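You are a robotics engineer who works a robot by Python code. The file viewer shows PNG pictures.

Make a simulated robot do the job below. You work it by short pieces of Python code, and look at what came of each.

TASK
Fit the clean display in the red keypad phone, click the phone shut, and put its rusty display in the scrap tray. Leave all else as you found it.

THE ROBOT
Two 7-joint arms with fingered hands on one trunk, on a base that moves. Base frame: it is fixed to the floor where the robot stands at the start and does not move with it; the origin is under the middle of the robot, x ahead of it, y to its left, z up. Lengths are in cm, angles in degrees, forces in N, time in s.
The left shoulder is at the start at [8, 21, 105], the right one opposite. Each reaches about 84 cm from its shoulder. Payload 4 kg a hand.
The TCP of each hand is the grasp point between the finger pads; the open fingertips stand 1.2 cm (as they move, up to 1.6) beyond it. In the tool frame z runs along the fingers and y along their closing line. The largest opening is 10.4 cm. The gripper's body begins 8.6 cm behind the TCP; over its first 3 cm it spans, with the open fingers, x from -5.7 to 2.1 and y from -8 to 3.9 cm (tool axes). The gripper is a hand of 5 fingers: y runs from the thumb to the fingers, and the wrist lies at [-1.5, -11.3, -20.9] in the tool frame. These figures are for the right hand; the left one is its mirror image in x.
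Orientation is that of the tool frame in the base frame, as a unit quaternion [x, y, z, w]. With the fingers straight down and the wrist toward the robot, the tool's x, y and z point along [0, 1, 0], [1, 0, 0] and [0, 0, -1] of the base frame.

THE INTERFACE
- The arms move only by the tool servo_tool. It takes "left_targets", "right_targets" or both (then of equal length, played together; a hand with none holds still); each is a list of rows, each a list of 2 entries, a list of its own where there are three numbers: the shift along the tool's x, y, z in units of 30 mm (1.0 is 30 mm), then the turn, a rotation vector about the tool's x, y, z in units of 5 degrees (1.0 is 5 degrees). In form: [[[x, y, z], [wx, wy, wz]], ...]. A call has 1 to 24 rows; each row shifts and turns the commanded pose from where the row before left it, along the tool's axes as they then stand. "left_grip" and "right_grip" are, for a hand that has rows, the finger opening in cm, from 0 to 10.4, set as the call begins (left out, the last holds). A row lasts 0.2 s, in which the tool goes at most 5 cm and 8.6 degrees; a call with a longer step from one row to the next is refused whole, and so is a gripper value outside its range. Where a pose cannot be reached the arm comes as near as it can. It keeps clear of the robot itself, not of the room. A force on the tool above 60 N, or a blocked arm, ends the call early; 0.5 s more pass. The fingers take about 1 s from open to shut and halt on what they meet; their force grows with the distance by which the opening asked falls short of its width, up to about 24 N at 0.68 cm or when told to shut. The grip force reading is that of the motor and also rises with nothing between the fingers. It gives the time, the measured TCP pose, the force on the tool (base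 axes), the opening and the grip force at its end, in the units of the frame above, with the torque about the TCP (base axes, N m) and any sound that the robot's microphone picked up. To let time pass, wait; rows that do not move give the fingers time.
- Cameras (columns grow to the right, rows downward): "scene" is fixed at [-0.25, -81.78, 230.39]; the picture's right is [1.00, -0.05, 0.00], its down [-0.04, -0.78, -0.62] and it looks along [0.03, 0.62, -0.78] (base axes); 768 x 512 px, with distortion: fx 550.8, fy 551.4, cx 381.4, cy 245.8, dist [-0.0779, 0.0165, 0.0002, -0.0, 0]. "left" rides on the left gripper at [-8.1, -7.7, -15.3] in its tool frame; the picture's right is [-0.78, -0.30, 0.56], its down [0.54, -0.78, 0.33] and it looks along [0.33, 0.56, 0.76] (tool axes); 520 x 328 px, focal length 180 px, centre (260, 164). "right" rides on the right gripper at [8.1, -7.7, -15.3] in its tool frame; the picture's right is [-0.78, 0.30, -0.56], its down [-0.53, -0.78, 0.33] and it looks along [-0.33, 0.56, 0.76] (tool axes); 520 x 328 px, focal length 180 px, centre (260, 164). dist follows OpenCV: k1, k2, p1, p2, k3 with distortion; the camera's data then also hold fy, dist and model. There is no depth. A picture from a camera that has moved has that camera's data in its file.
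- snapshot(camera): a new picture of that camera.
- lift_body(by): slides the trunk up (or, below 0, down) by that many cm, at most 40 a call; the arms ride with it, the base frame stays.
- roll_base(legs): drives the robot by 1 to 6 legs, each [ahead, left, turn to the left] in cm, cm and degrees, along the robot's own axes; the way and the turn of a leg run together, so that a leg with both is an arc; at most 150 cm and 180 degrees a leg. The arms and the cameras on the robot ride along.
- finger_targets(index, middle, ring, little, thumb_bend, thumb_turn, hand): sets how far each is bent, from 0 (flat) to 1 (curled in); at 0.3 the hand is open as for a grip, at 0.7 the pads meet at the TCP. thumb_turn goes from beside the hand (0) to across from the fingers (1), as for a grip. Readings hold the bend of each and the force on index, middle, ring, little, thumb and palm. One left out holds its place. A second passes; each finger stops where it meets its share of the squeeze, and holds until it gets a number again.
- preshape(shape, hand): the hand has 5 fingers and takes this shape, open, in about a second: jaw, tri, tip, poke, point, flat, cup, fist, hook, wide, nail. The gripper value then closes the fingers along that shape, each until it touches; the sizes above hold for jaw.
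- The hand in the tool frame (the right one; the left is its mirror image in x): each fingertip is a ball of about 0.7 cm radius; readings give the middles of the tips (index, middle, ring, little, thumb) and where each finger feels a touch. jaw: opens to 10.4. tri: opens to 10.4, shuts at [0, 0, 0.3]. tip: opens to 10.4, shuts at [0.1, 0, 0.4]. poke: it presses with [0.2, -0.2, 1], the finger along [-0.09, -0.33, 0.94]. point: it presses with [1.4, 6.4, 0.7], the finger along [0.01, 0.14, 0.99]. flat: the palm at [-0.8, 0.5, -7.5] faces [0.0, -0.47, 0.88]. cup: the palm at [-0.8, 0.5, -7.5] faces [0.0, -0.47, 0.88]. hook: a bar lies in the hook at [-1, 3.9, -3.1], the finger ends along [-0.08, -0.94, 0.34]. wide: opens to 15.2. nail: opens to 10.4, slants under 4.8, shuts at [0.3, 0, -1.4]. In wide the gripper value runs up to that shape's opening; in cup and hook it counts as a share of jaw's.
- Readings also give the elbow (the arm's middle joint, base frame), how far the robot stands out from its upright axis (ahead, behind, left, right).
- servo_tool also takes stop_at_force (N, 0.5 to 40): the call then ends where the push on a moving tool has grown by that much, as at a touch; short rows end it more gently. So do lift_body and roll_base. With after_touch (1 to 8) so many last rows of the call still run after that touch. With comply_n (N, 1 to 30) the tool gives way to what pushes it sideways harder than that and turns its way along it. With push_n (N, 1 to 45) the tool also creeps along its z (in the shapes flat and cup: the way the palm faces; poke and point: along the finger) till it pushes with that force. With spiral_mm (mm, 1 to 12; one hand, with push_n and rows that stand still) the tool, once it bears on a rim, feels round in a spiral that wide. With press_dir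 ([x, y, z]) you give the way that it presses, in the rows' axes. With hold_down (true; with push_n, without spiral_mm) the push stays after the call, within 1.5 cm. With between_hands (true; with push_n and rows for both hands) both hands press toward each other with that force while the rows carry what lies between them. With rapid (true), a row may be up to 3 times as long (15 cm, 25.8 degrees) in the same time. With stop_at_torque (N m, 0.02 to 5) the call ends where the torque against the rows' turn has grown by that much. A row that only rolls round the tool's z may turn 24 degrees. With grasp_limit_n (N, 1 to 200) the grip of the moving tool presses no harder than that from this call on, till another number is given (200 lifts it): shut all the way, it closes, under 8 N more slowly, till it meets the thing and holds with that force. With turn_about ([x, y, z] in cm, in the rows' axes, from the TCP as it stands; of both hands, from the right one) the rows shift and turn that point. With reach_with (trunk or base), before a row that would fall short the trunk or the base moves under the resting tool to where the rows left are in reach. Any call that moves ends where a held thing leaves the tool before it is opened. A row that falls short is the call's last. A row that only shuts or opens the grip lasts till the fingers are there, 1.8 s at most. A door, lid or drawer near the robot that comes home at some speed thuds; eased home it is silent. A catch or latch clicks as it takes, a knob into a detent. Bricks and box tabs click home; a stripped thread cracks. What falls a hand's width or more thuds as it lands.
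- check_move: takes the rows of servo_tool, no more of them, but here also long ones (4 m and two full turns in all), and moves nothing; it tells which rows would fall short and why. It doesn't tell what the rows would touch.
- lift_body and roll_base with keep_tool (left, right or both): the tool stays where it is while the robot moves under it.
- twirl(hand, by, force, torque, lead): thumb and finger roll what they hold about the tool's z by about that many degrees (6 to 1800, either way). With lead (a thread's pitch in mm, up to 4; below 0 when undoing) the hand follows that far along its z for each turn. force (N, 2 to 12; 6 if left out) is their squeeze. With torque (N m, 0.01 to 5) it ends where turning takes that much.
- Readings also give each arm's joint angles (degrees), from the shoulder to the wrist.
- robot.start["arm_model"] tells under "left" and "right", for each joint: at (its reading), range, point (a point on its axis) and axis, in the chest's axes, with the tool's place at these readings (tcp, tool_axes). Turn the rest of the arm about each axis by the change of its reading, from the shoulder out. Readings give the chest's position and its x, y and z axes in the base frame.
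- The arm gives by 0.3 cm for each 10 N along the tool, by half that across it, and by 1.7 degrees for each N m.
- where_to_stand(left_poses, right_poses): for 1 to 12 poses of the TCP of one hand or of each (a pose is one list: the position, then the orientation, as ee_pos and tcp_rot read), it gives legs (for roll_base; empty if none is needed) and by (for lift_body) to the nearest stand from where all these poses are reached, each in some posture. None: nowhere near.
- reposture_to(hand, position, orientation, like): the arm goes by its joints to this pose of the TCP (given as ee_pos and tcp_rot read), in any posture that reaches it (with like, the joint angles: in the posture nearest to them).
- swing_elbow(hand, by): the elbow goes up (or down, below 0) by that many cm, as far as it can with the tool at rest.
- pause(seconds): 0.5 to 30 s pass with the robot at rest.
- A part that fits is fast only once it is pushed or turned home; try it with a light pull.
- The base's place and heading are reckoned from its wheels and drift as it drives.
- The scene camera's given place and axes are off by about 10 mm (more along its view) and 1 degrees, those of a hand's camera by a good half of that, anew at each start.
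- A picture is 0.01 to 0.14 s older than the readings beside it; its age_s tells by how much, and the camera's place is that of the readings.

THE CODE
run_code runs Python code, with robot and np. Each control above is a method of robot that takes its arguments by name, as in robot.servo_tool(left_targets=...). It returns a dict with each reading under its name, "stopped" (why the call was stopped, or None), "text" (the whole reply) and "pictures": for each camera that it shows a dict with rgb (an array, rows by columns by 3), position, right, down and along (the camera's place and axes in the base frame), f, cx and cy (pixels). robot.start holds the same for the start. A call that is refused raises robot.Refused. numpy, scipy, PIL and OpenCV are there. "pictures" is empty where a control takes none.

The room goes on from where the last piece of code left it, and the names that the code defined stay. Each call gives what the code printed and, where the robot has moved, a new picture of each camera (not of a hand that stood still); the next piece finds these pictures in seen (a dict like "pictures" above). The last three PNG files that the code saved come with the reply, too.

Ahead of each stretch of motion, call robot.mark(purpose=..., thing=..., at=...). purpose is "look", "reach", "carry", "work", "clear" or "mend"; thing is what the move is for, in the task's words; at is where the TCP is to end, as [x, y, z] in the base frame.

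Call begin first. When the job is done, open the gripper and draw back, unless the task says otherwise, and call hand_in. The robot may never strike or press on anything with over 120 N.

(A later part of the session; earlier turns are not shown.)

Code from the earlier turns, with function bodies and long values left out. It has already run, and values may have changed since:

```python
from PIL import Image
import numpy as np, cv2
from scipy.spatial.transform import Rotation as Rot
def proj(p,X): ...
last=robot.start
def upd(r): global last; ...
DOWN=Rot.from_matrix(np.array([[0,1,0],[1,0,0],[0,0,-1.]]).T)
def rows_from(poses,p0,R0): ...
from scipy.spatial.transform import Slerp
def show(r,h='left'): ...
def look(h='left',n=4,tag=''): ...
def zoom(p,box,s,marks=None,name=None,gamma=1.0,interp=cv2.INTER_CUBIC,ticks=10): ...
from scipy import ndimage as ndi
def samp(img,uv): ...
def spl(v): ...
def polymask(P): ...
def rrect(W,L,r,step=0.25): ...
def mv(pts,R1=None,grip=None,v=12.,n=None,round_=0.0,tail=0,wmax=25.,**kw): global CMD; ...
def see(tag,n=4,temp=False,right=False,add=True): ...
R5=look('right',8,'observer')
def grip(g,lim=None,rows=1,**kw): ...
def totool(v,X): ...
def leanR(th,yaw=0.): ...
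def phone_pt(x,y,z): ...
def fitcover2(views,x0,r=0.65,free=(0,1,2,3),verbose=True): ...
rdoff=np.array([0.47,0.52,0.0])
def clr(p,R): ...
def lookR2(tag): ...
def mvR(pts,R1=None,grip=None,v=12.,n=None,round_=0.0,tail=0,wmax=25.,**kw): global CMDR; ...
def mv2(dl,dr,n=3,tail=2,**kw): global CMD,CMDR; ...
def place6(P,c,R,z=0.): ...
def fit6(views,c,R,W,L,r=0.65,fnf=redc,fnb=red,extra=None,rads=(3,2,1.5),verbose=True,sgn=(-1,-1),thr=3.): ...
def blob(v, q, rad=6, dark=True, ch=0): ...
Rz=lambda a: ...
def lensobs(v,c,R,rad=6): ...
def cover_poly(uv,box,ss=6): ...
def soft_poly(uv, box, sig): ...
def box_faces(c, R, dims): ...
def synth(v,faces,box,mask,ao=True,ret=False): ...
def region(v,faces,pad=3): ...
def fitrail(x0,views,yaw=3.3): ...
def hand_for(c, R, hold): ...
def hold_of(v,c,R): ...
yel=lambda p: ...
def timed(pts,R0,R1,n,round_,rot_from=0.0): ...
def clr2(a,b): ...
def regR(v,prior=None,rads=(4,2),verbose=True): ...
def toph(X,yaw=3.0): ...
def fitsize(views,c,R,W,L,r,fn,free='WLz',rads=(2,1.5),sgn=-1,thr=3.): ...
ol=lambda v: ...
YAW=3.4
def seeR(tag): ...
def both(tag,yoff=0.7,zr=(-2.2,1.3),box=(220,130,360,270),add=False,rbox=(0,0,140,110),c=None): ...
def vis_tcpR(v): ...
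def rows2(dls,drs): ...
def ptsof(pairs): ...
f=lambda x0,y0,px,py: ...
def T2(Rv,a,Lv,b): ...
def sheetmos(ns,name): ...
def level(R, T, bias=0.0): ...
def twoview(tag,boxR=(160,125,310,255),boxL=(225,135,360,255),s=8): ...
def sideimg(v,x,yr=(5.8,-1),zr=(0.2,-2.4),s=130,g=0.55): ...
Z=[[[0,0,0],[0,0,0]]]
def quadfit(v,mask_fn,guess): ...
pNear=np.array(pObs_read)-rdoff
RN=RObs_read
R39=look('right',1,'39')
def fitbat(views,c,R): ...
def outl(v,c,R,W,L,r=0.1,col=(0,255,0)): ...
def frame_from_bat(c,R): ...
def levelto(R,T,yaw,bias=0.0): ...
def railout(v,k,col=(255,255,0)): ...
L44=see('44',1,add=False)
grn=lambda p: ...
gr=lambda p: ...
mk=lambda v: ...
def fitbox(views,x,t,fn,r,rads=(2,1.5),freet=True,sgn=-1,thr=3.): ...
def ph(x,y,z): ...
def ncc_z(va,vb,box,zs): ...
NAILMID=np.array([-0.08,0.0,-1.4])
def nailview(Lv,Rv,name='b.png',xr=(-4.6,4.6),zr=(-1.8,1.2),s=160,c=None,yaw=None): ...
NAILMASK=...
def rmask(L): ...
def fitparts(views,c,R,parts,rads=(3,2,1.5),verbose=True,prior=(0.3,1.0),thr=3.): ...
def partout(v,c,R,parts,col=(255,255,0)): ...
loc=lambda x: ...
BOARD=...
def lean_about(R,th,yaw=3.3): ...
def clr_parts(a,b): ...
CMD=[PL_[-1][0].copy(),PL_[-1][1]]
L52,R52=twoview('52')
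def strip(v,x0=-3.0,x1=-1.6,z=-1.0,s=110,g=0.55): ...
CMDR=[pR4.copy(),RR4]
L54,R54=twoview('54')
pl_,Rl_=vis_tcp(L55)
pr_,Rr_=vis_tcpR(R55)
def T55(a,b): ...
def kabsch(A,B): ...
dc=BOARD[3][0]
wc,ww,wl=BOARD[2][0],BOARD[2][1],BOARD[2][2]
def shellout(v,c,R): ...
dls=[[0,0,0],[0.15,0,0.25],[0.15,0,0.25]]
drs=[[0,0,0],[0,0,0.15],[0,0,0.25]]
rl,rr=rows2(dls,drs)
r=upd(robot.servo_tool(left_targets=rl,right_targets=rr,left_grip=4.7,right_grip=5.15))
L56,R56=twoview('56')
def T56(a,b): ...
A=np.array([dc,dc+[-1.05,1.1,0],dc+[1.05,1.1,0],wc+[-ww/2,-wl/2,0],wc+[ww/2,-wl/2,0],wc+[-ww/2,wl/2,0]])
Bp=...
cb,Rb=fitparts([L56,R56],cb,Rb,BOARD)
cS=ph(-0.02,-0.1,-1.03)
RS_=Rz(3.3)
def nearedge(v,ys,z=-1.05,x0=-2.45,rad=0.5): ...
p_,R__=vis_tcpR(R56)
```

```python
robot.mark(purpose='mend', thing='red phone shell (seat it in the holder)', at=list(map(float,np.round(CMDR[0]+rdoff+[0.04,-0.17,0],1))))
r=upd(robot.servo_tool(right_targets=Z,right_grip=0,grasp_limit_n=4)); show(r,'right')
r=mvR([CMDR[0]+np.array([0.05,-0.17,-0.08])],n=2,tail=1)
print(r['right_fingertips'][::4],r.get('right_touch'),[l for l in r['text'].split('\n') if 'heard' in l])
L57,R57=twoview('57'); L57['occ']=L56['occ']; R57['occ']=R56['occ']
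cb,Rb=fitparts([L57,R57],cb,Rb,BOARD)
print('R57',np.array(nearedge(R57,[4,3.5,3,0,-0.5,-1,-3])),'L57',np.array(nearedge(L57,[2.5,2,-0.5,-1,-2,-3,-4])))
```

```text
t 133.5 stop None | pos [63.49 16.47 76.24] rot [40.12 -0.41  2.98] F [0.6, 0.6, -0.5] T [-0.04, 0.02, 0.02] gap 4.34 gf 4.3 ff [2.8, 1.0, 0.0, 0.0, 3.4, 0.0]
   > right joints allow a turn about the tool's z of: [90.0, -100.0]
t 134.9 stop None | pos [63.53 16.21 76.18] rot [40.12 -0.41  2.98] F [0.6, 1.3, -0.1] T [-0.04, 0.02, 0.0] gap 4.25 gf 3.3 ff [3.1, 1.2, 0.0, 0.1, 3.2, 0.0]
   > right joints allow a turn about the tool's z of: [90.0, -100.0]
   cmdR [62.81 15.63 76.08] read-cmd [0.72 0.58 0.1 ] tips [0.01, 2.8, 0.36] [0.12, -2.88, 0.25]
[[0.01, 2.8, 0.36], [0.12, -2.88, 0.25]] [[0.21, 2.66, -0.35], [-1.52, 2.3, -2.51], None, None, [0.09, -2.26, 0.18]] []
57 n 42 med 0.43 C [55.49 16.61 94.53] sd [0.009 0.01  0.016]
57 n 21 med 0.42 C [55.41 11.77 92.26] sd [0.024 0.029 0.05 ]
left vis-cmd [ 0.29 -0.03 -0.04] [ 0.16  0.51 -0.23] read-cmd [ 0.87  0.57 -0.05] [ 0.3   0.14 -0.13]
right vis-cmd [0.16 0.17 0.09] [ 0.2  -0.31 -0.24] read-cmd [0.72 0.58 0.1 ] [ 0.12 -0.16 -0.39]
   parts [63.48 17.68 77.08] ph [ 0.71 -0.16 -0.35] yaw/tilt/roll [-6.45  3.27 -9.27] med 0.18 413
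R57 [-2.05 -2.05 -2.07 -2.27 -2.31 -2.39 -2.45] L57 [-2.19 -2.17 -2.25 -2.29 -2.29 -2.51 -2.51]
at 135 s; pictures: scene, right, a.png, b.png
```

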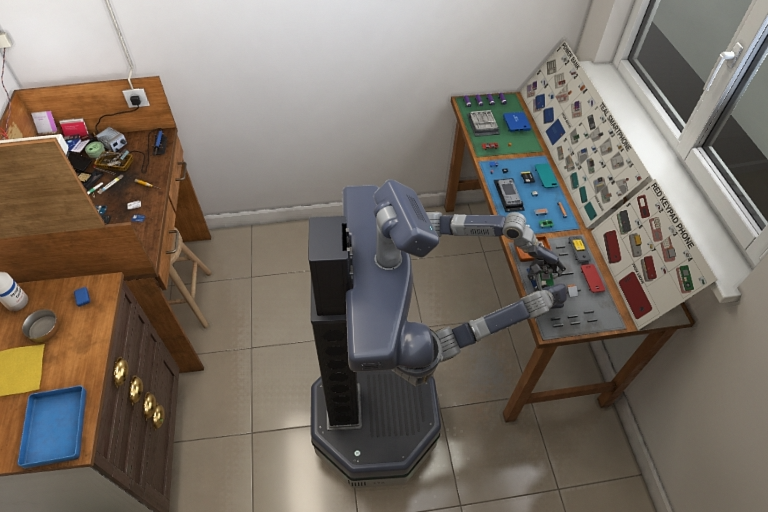

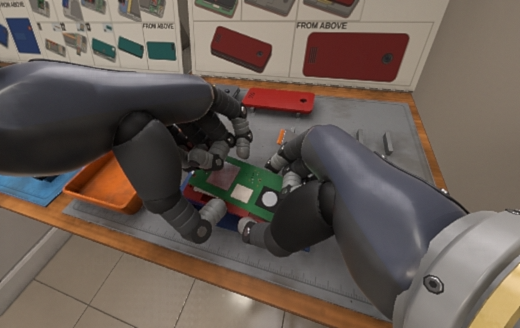

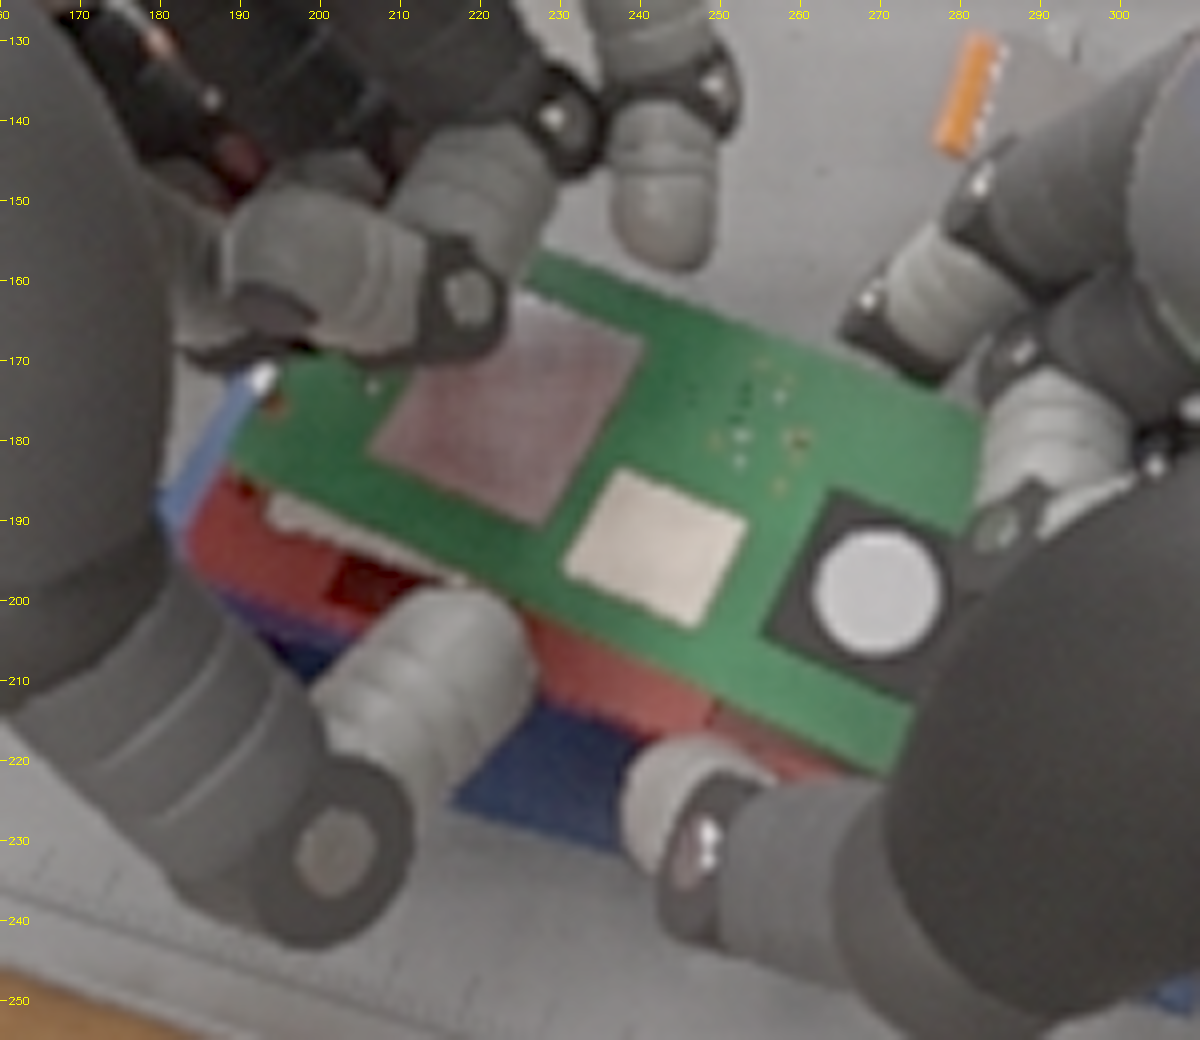

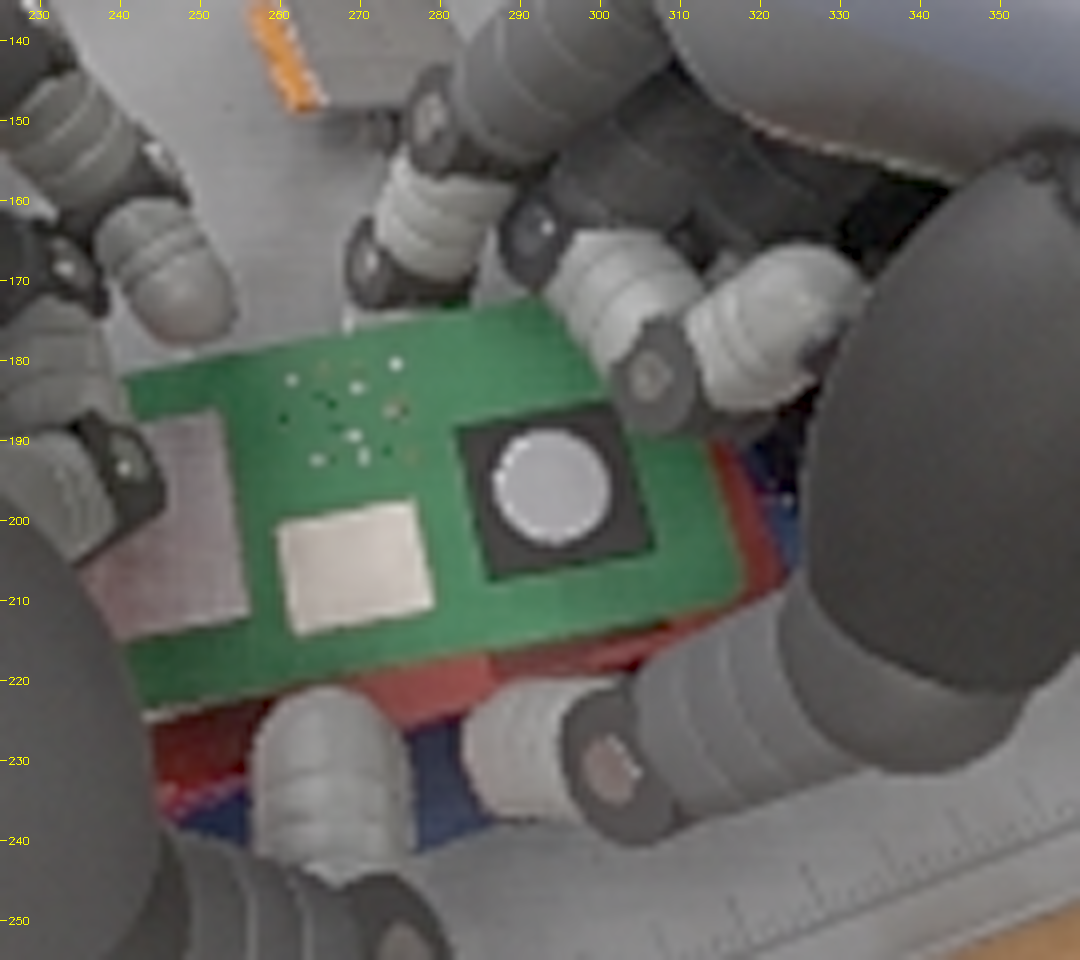

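```python
def planeview(v,c,R,xr=(-4,3),yr=(6.5,-6.5),s=100,g=0.55):
    ys=np.arange(yr[0],yr[1],-1/s); xs=np.arange(xr[1],xr[0],-1/s); Y,X=np.meshgrid(ys,xs)
    uv=proj(v,c+R.apply(np.c_[X.ravel(),Y.ravel(),np.zeros(X.size)])).reshape(Y.shape+(2,)).astype(np.float32)-0.5
    im=cv2.remap(v['rgb'],uv[...,0],uv[...,1],cv2.INTER_CUBIC); im=(255*(im/255.)**g).astype(np.uint8).copy()
    for y in range(int(np.ceil(yr[1])),int(yr[0])+1):
        cv2.putText(im,str(y),(int((yr[0]-y)*s)-5,12),0,0.45,(255,255,0),1)
        for x in range(int(np.ceil(xr[0])),int(xr[1])+1): cv2.drawMarker(im,(int((yr[0]-y)*s),int((xr[1]-x)*s)),(255,255,0),cv2.MARKER_CROSS,5,1)
    for x in range(int(np.ceil(xr[0])),int(xr[1])+1): cv2.putText(im,str(x),(2,int((xr[1]-x)*s)+4),0,0.45,(255,255,0),1)
    return im
PIN=np.array([1.05,-4.9,0])
def shell_from_board(cb,Rb,rel):
    RS_=Rb*Rz(rel); pin=cb+Rb.apply(PIN); return pin-RS_.apply(PIN)+RS_.apply([0,0,-0.2]),RS_
ims=[]
cS,RS_=shell_from_board(cb,Rb,6.3)
for v in (R57,L57):
    im=planeview(v,cS,RS_,(-3.5,1.5)); P_=rrect(4.98,11.2,0.65)[0]; cv2.polylines(im,[np.c_[(6.5-P_[:,1])*100,(1.5-P_[:,0])*100].astype(np.int32)],True,(0,255,255),1); ims.append(im)
Image.fromarray(np.vstack(ims)).save('a.png')
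print(toph(cS,YAW),RS_.as_euler('ZXY',degrees=True))
for nm,pl in [('near+y',[-2.49,5,-0.65]),('far+y',[2.49,5,-0.65]),('near-y',[-2.49,-5,-0.65]),('far-y',[2.49,-5,-0.65])]: print(nm,toph(cS+RS_.apply(pl),YAW))
p_,R__=vis_tcpR(R57); b_=p_+R__.apply(np.array(last['right_fingertips'])[[0,4]]); print('right balls',toph(b_,YAW).tolist(),RS_.inv().apply(b_-cS).round(2))
# holder walls, from the first pictures
im=planeview(L44,ph(0,0,-1.35),Rz(YAW),(-3.6,3.6)); Image.fromarray(im).save('b.png')
```

```text
[ 0.2  -0.2  -0.64] [-0.22380401  2.24107483 -9.56501614]
near+y [-1.82  4.98 -1.49]
far+y [ 3.07  4.63 -0.67]
near-y [-2.46 -5.   -1.89]
far-y [ 2.44 -5.34 -1.06]
right balls [[2.89, -1.79, -1.45], [-2.79, -1.71, -1.45]] [[ 2.63 -1.45 -1.21]
 [-2.97 -1.73 -0.25]]
at 135 s; pictures: a.png, b.png
```

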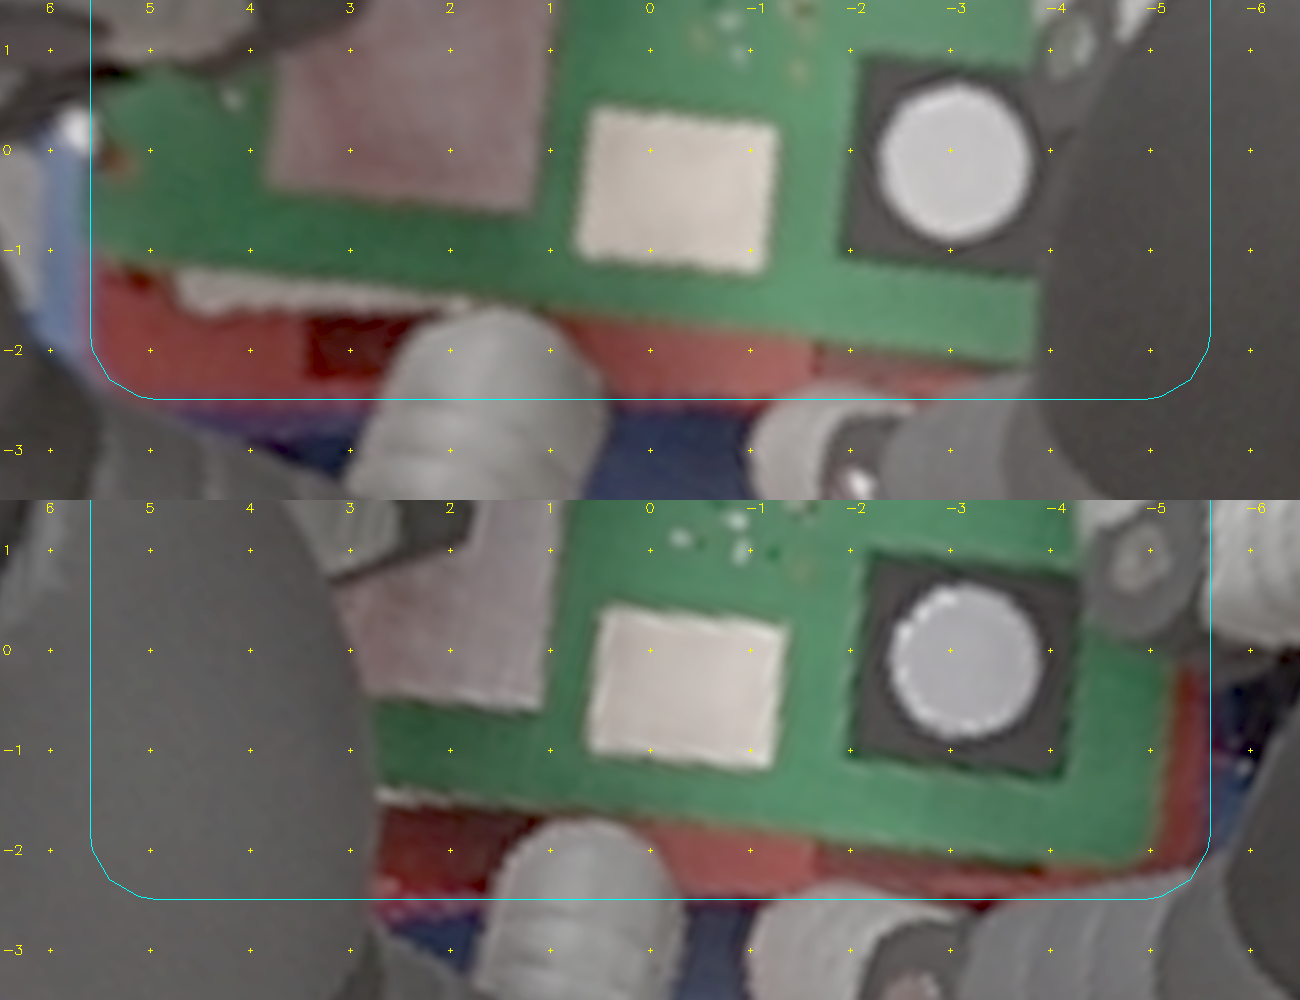

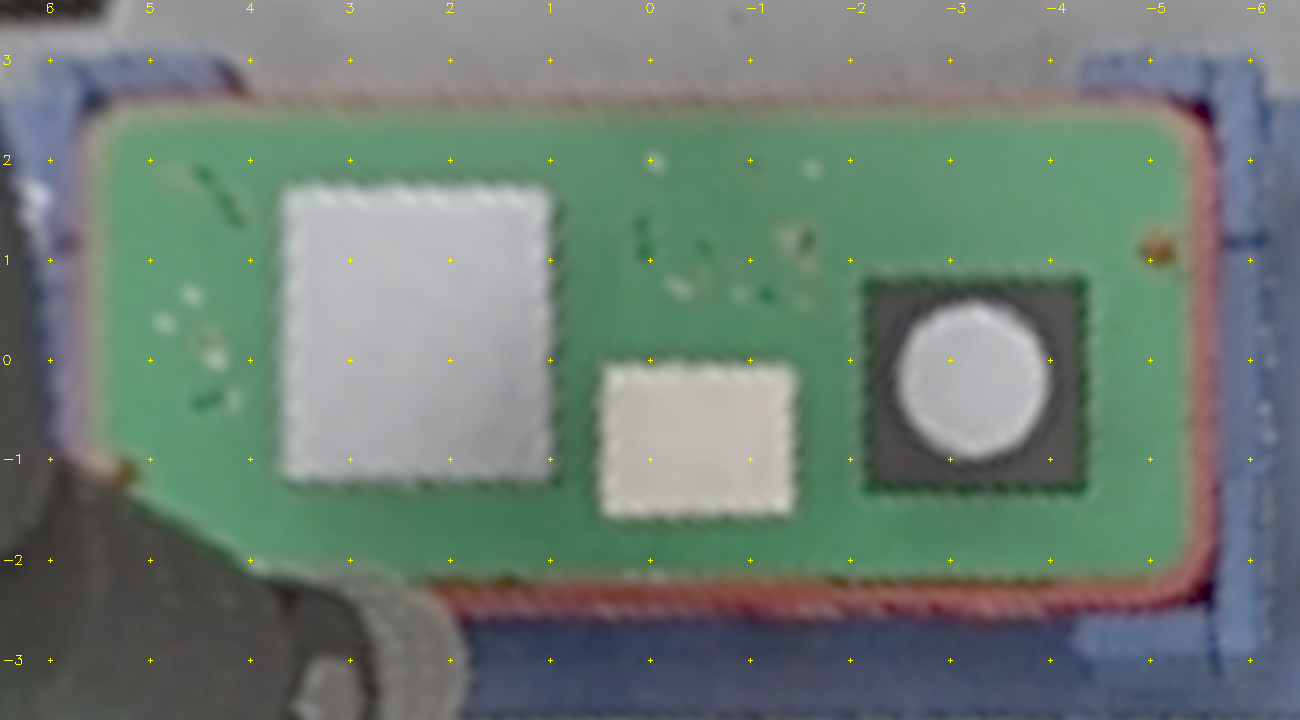

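```python
pv_=ph(-2.46,-5.0,-1.5); dR=Rz(3.7)
pnew=pv_+dR.apply(CMDR[0]-pv_)+np.array([-0.03,0,0]); Rnew=dR*CMDR[1]
print('clr',clr_parts(CMD,(pnew,Rnew)),clr2(CMD,(pnew,Rnew)))
r=mvR([pnew],Rnew,n=4)
print(r['right_fingertips'][::4],r.get('right_touch'),[l for l in r['text'].split('\n') if 'heard' in l])
L58,R58=twoview('58'); L58['occ']=L56['occ']; R58['occ']=R56['occ']
cb,Rb=fitparts([L58,R58],pv_+dR.apply(cb-pv_),dR*Rb,BOARD,rads=(5,3,2,1.5))
cS,RS_=shell_from_board(cb,Rb,6.3); ims=[]
for v in (R58,L58):
    im=planeview(v,cS,RS_,(-3.5,1.5)); P_=rrect(4.98,11.2,0.65)[0]; cv2.polylines(im,[np.c_[(6.5-P_[:,1])*100,(1.5-P_[:,0])*100].astype(np.int32)],True,(0,255,255),1); ims.append(im)
Image.fromarray(np.vstack(ims)).save('c.png')
print(toph(cS,YAW),RS_.as_euler('ZXY',degrees=True))
for nm,pl in [('near+y',[-2.49,5,-0.65]),('far+y',[2.49,5,-0.65]),('near-y',[-2.49,-5,-0.65]),('far-y',[2.49,-5,-0.65])]: print(nm,toph(cS+RS_.apply(pl),YAW))
```

```text
clr (np.float64(1.6), (np.int64(7), np.int64(7))) 0.5
t 136.0 stop None | pos [63.22 16.33 76.21] rot [40.14  1.24  6.46] F [1.3, 2.0, 0.8] T [-0.03, 0.01, 0.02] gap 4.11 gf 4.1 ff [3.6, 1.7, 0.2, 0.0, 2.7, 0.1]
   > right joints allow a turn about the tool's z of: [90.0, -90.0]
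   cmdR [62.59 15.77 76.08] read-cmd [0.63 0.56 0.13] tips [0.01, 2.8, 0.36] [-0.03, -2.93, 0.32]
[[0.01, 2.8, 0.36], [-0.03, -2.93, 0.32]] [[0.24, 2.67, -0.45], [-1.42, 2.34, -2.5], None, None, [-0.03, -2.3, 0.2]] []
58 n 44 med 0.51 C [55.5  16.59 94.52] sd [0.009 0.01  0.017]
58 n 21 med 0.44 C [55.52 11.24 92.29] sd [0.018 0.024 0.035]
left vis-cmd [ 0.3  -0.04 -0.04] [ 0.17  0.51 -0.23] read-cmd [ 0.88  0.55 -0.06] [ 0.3   0.14 -0.13]
right vis-cmd [0.16 0.01 0.11] [ 0.29 -0.12 -0.12] read-cmd [0.63 0.56 0.13] [ 0.12  0.21 -0.33]
   parts [63.2  17.74 77.06] ph [ 0.42 -0.07 -0.37] yaw/tilt/roll [ -3.15   3.52 -10.54] med 0.18 412
[-0.08 -0.14 -0.67] [  3.04468402   2.34798688 -10.85949819]
near+y [-2.37  4.91 -1.57]
far+y [ 2.52  4.84 -0.63]
near-y [-2.43 -5.08 -1.98]
far-y [ 2.46 -5.15 -1.04]
at 136 s; pictures: scene, right, a.png, b.png, c.png
```

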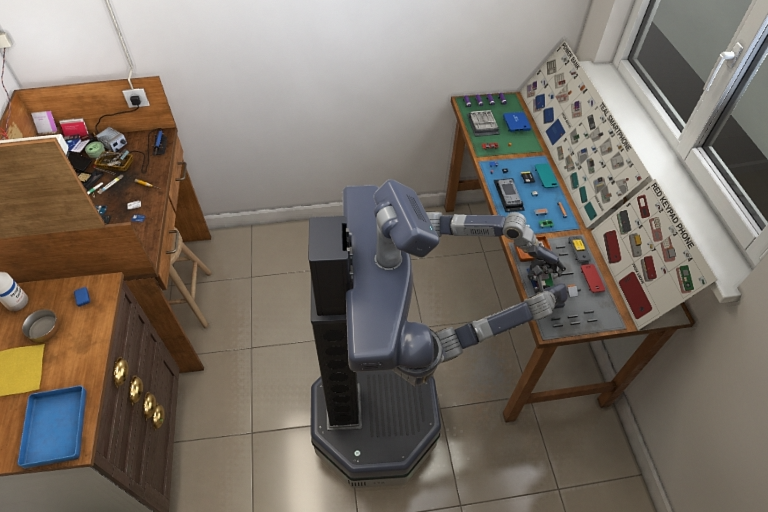

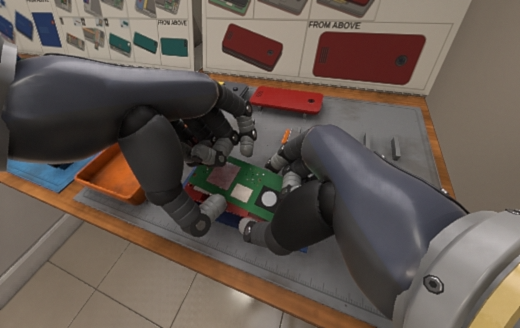

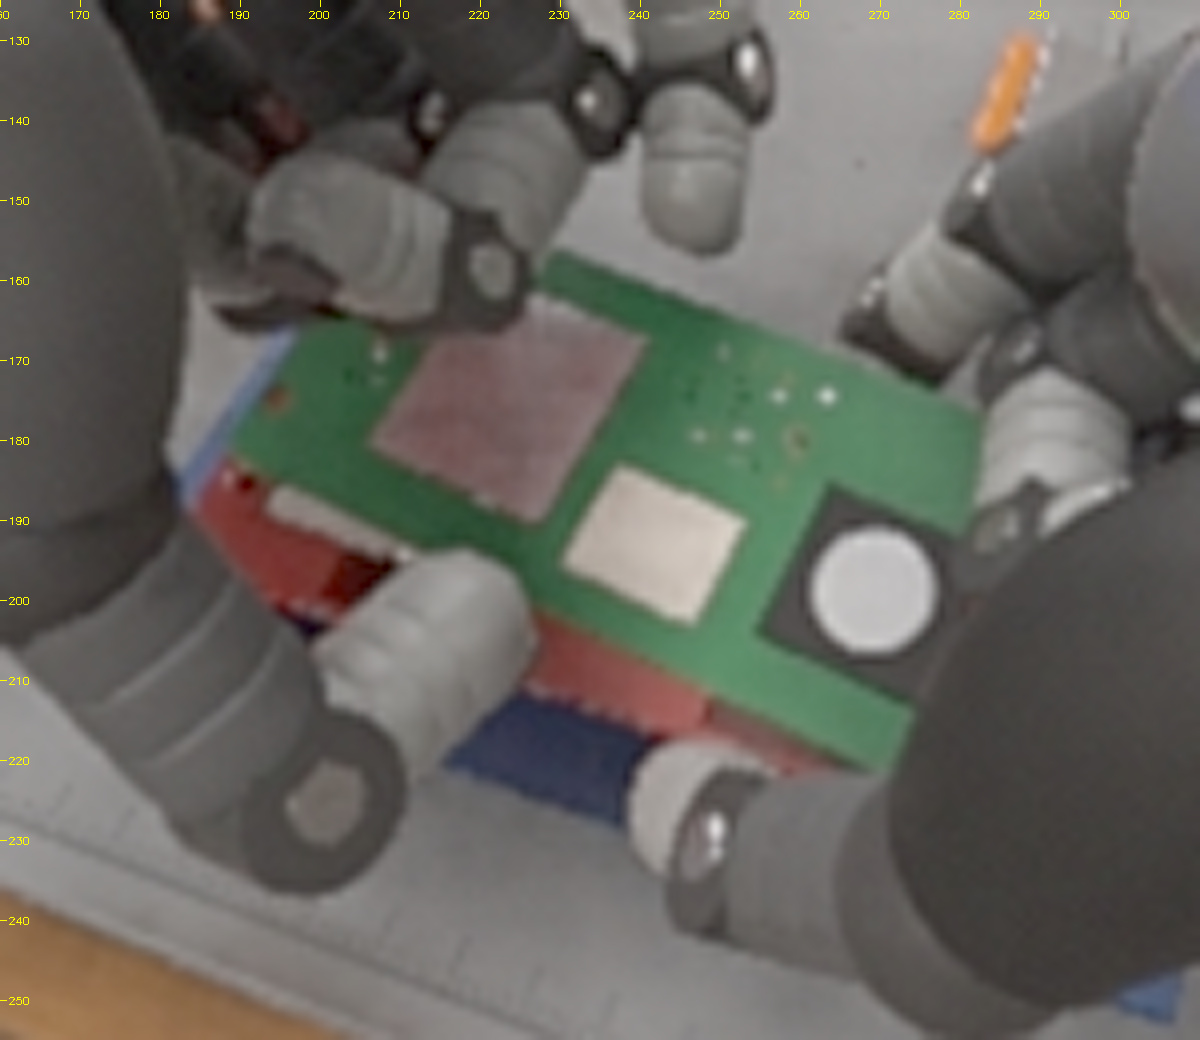

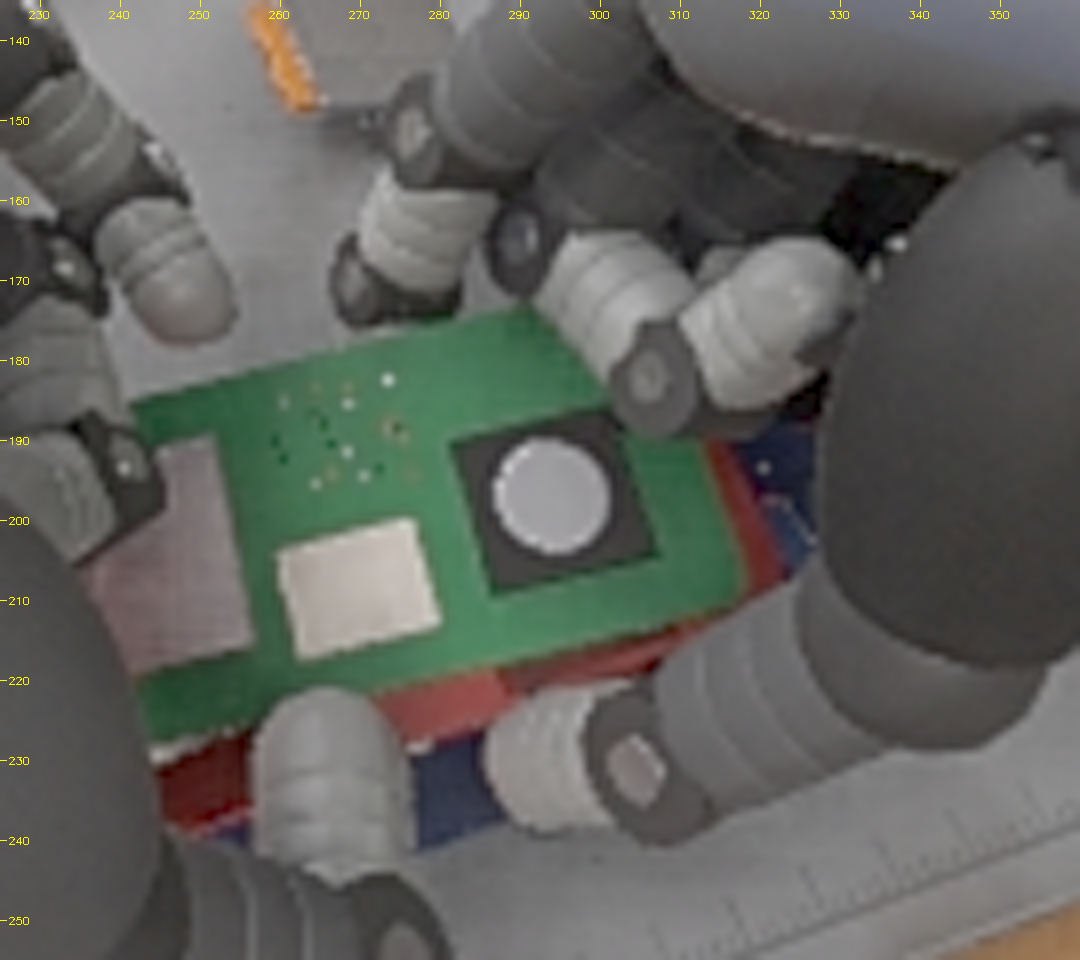

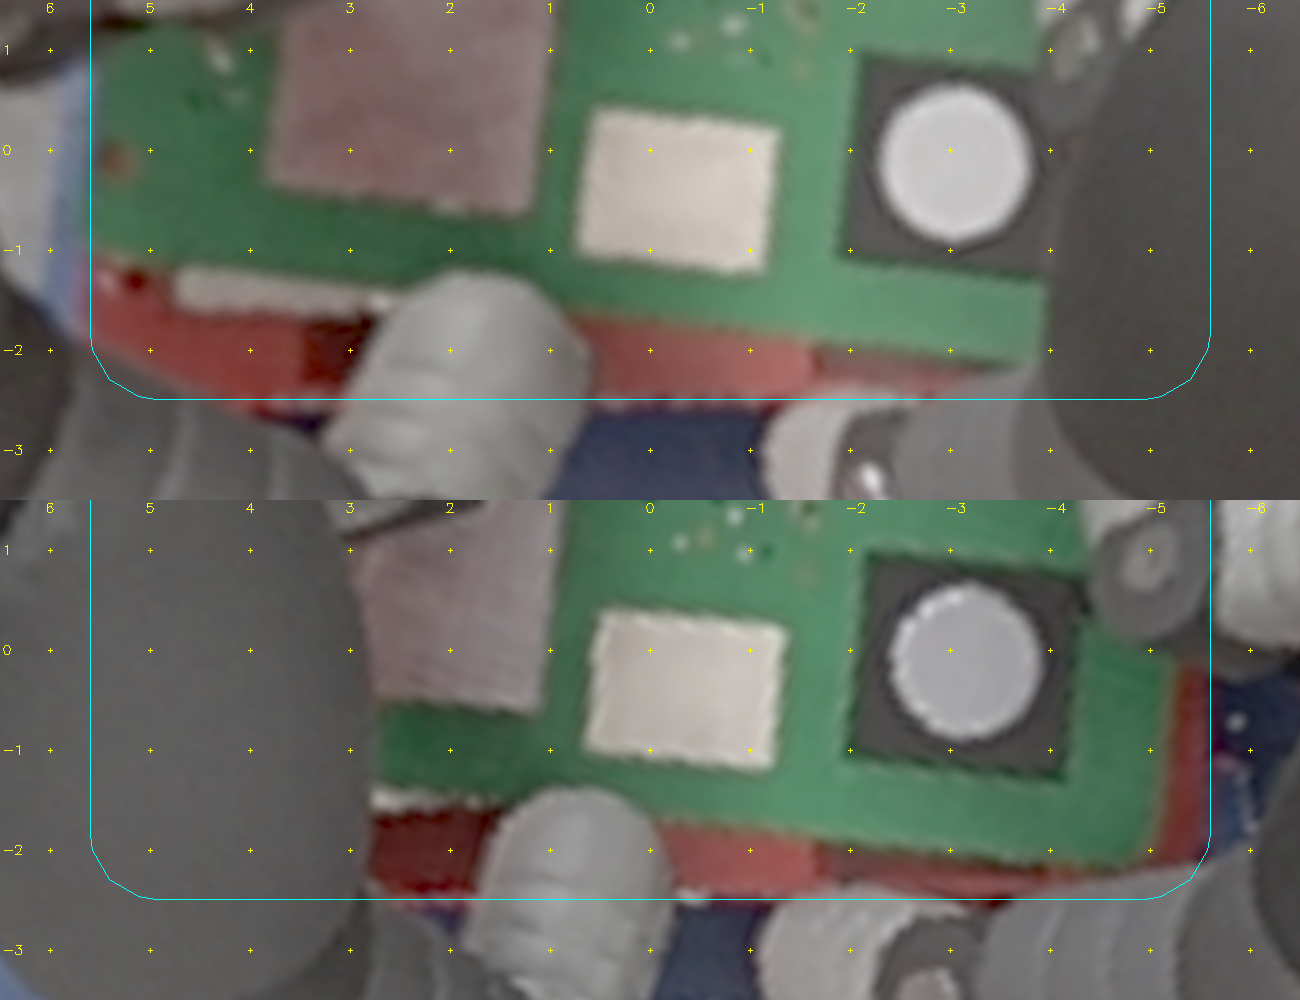

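```python
zt=CMDR[1].apply([0,0,1]); p1=CMDR[0]-zt*3.0+np.array([0,0,0.8])
N_=17
PR_=timed([CMDR[0],p1,np.array([69.0,5.5,82.5]),pNear],CMDR[1],RN,N_,3.0,(0.16,1.0))
CMD[0]=CMD[0]+np.array([0.28,-0.05,-0.06])
def nailR(yaw,pitch=-1.1): return Rz(yaw)*Rot.from_euler('y',pitch,degrees=True)*DOWN
RLv=nailR(-3.0); pLv=ph(0.55,-0.05,0.65)-RLv.apply(NAILMID)
m0=CMD[0]+CMD[1].apply(NAILMID); m1=ph(0.55,-0.05,0.65); sl=Slerp([0,1],Rot.concatenate([CMD[1],RLv])); PL_=[]
for i in range(N_):
    t=np.clip((i+1-7)/(N_-7),0,1); u=t*t*(3-2*t); R__=sl(float(u)); PL_.append((m0+(m1-m0)*u-R__.apply(NAILMID),R__))
print([float(clr_parts(a,b)[0]) for a,b in zip(PL_,PR_)])
rl=Z+rows_from(PL_,*CMD); rr=Z+rows_from(PR_,*CMDR); print((np.linalg.norm([x[1] for x in rr],axis=1)*5).max())
ck=robot.check_move(left_targets=rl,right_targets=rr)['text']; print(ck[:60])
robot.mark(purpose='reach', thing='green board of the red phone', at=list(map(float,np.round(pLv+rdoff,1))))
r=upd(robot.servo_tool(left_targets=rl,right_targets=rr,right_grip=6.2))
CMD=[pLv.copy(),RLv]; CMDR=[pNear.copy(),RN]
show(r,'left'); show(r,'right'); print([l for l in r['text'].split('\n') if 'heard' in l or 'touch' in l])
R59=look('right',1,'59'); R59['occ']=R5['occ']; regR(R59,R39,(5,3,2)); ROBS=R59
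L59=see('59',1,add=False); L59['occ']=NAILMASK
cb,Rb=fitparts([L59,R59],ph(0.55,-0.05,-0.83),Rz(-3.0),BOARD,rads=(5,3,2,1.5))
cS,RS_=shell_from_board(cb,Rb,6.3); print(toph(cS,YAW),RS_.as_euler('ZXY',degrees=True))
zoom(L59,(225,135,345,255),9,partout(L59,cb,Rb,BOARD)+shellout(L59,cS,RS_),'a.png',0.55); zoom(R59,(0,0,150,120),8,partout(R59,cb,Rb,BOARD)+shellout(R59,cS,RS_),'b.png',0.6);
```

```text
[1.6, 1.8, 2.2, 3.0, 4.1, 5.2, 6.6, 8.0, 9.1, 10.1, 11.0, 11.7, 12.4, 13.0, 13.5, 13.8, 13.9]
6.95454650006326
every row is in reach
left fingertips at the last pose, as n
t 140.9 stop None | pos [63.91 18.36 76.76] rot [ 0.32 -0.65 -3.24] F [-0.1, 0.6, -0.7] T [0.03, -0.02, 0.04] gap 4.85 gf 0.0 ff [0.1, 0.0, 0.0, 0.0, 0.0, 0.0]
   > left joints allow a turn about the tool's z of: [130.0, -140.0]
   > right joints allow a turn about the tool's z of: [170.0, -50.0]
t 140.9 stop None | pos [75.72  0.94 80.23] rot [ 11.23 -39.71  52.06] F [-0.1, -0.3, 1.3] T [-0.01, 0.01, 0.03] gap 6.27 gf 0.0 ff [0.0, 0.2, 0.1, 0.1, 0.0, 0.0]
   > left joints allow a turn about the tool's z of: [130.0, -140.0]
   > right joints allow a turn about the tool's z of: [170.0, -50.0]
[]
   side cam 50 [58.87 -6.1  86.13] 0.4
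59 n 89 med 0.35 C [55.47 10.46 91.75] sd [0.003 0.004 0.007]
   vis tcp [63.41 17.83 76.74] vis-cmd [ 0.06 -0.02  0.06] rot [ 0.34 -0.74 -3.33]
   parts [63.28 17.78 76.56] ph [ 0.51 -0.04 -0.87] yaw/tilt/roll [-3.24  0.14 -0.95] med 0.19 463
[-0.03 -0.12 -1.08] [ 3.06069218  0.03011849 -0.95804509]
at 141 s; pictures: scene, right, left, a.png, b.png
```

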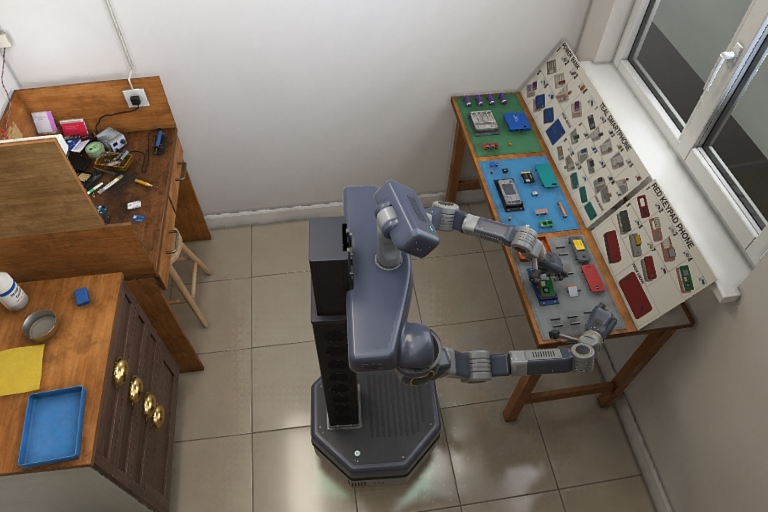

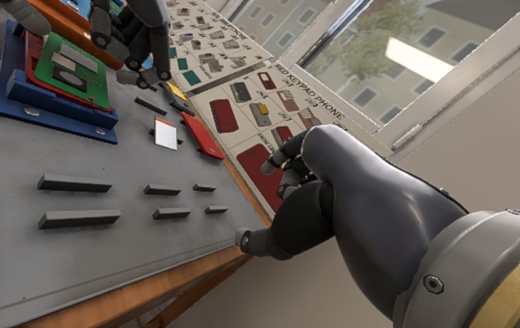

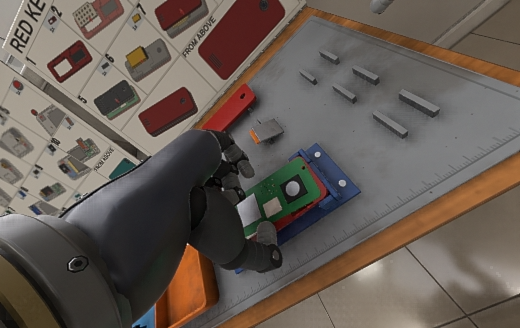

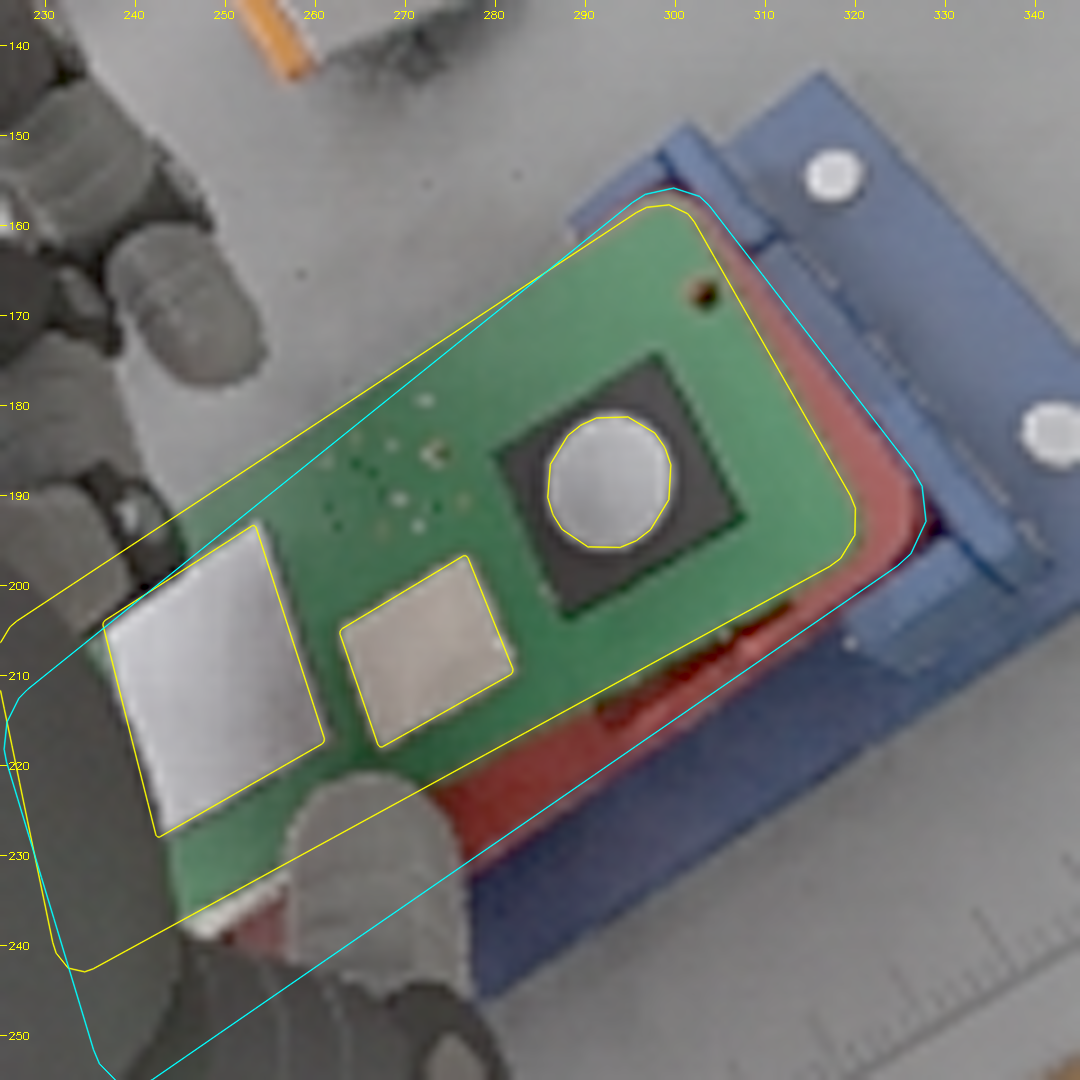

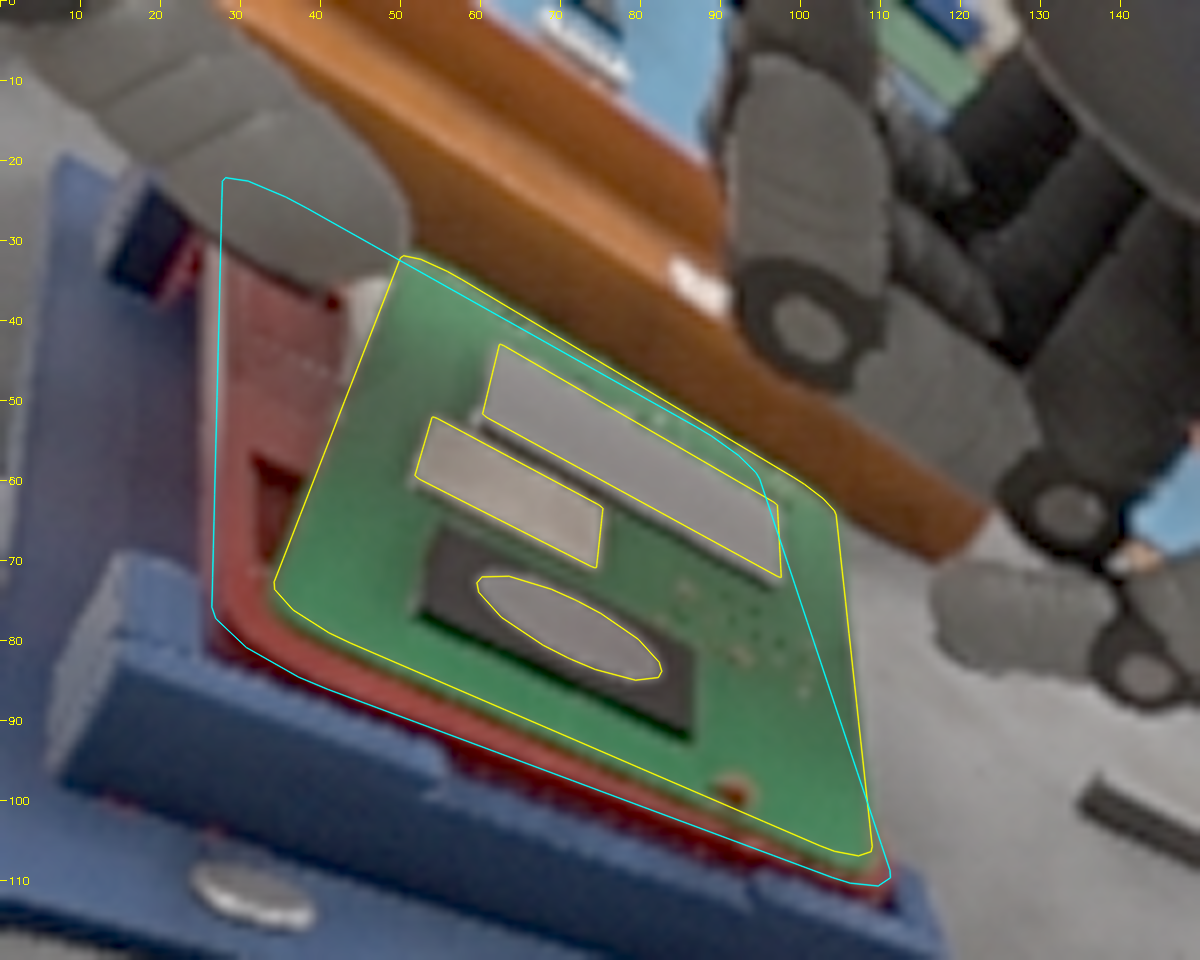

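```python
ctr=cb+Rb.apply([0,-0.2,0])
RLv=nailR(-3.2,-1.3)
p_t=np.array([ctr[0],ctr[1],0])-RLv.apply(NAILMID)*[1,1,0]; p_t[2]=75.64
p_t=p_t-np.array([0.07,-0.02,0.05])
print(p_t)
r=mv([p_t],RLv,grip=4.5,n=5,stop_at_force=2.5)
print(r['left_fingertips'][::4],r.get('left_touch'),r['left_finger forces'])
L60=see('60',1,add=False); R60=seeR('60'); L60['occ']=NAILMASK
nailview(L60,R60,c=cb+[0,0,0.85],yaw=-3.24); zoom(L60,(225,150,305,250),11,None,'a.png',0.55);
```

```text
[63.23624684 17.67791766 75.59      ]
t 142.3 stop None | pos [63.79 18.21 75.74] rot [ 0.32 -0.65 -3.24] F [0.7, 0.7, 1.1] T [-0.02, 0.03, -0.04] gap 4.53 gf 0.1 ff [0.0, 0.0, 0.0, 0.0, 1.6, 0.0]
   > left joints allow a turn about the tool's z of: [130.0, -140.0]
   cmd [63.24 17.68 75.59] read-cmd [0.55 0.53 0.15] tips [-0.08, 2.99, -1.45] [-0.11, -3.03, -1.47]
[[-0.08, 2.99, -1.45], [-0.11, -3.03, -1.47]] [None, None, None, None, [0.25, -2.49, -0.72]] [0.0, 0.0, 0.0, 0.0, 1.6, 0.0]
60 n 82 med 0.41 C [55.41 10.28 90.68] sd [0.003 0.004 0.007]
   vis tcp [63.36 17.64 75.68] vis-cmd [ 0.12 -0.04  0.09] rot [ 0.31 -0.78 -3.31]
   side cam 50 [58.87 -6.15 86.24] 0.57
   balls [[3.06, -0.23, -0.24], [-2.96, -0.25, -0.3]]
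at 142 s; pictures: scene, left, b.png, a.png
```

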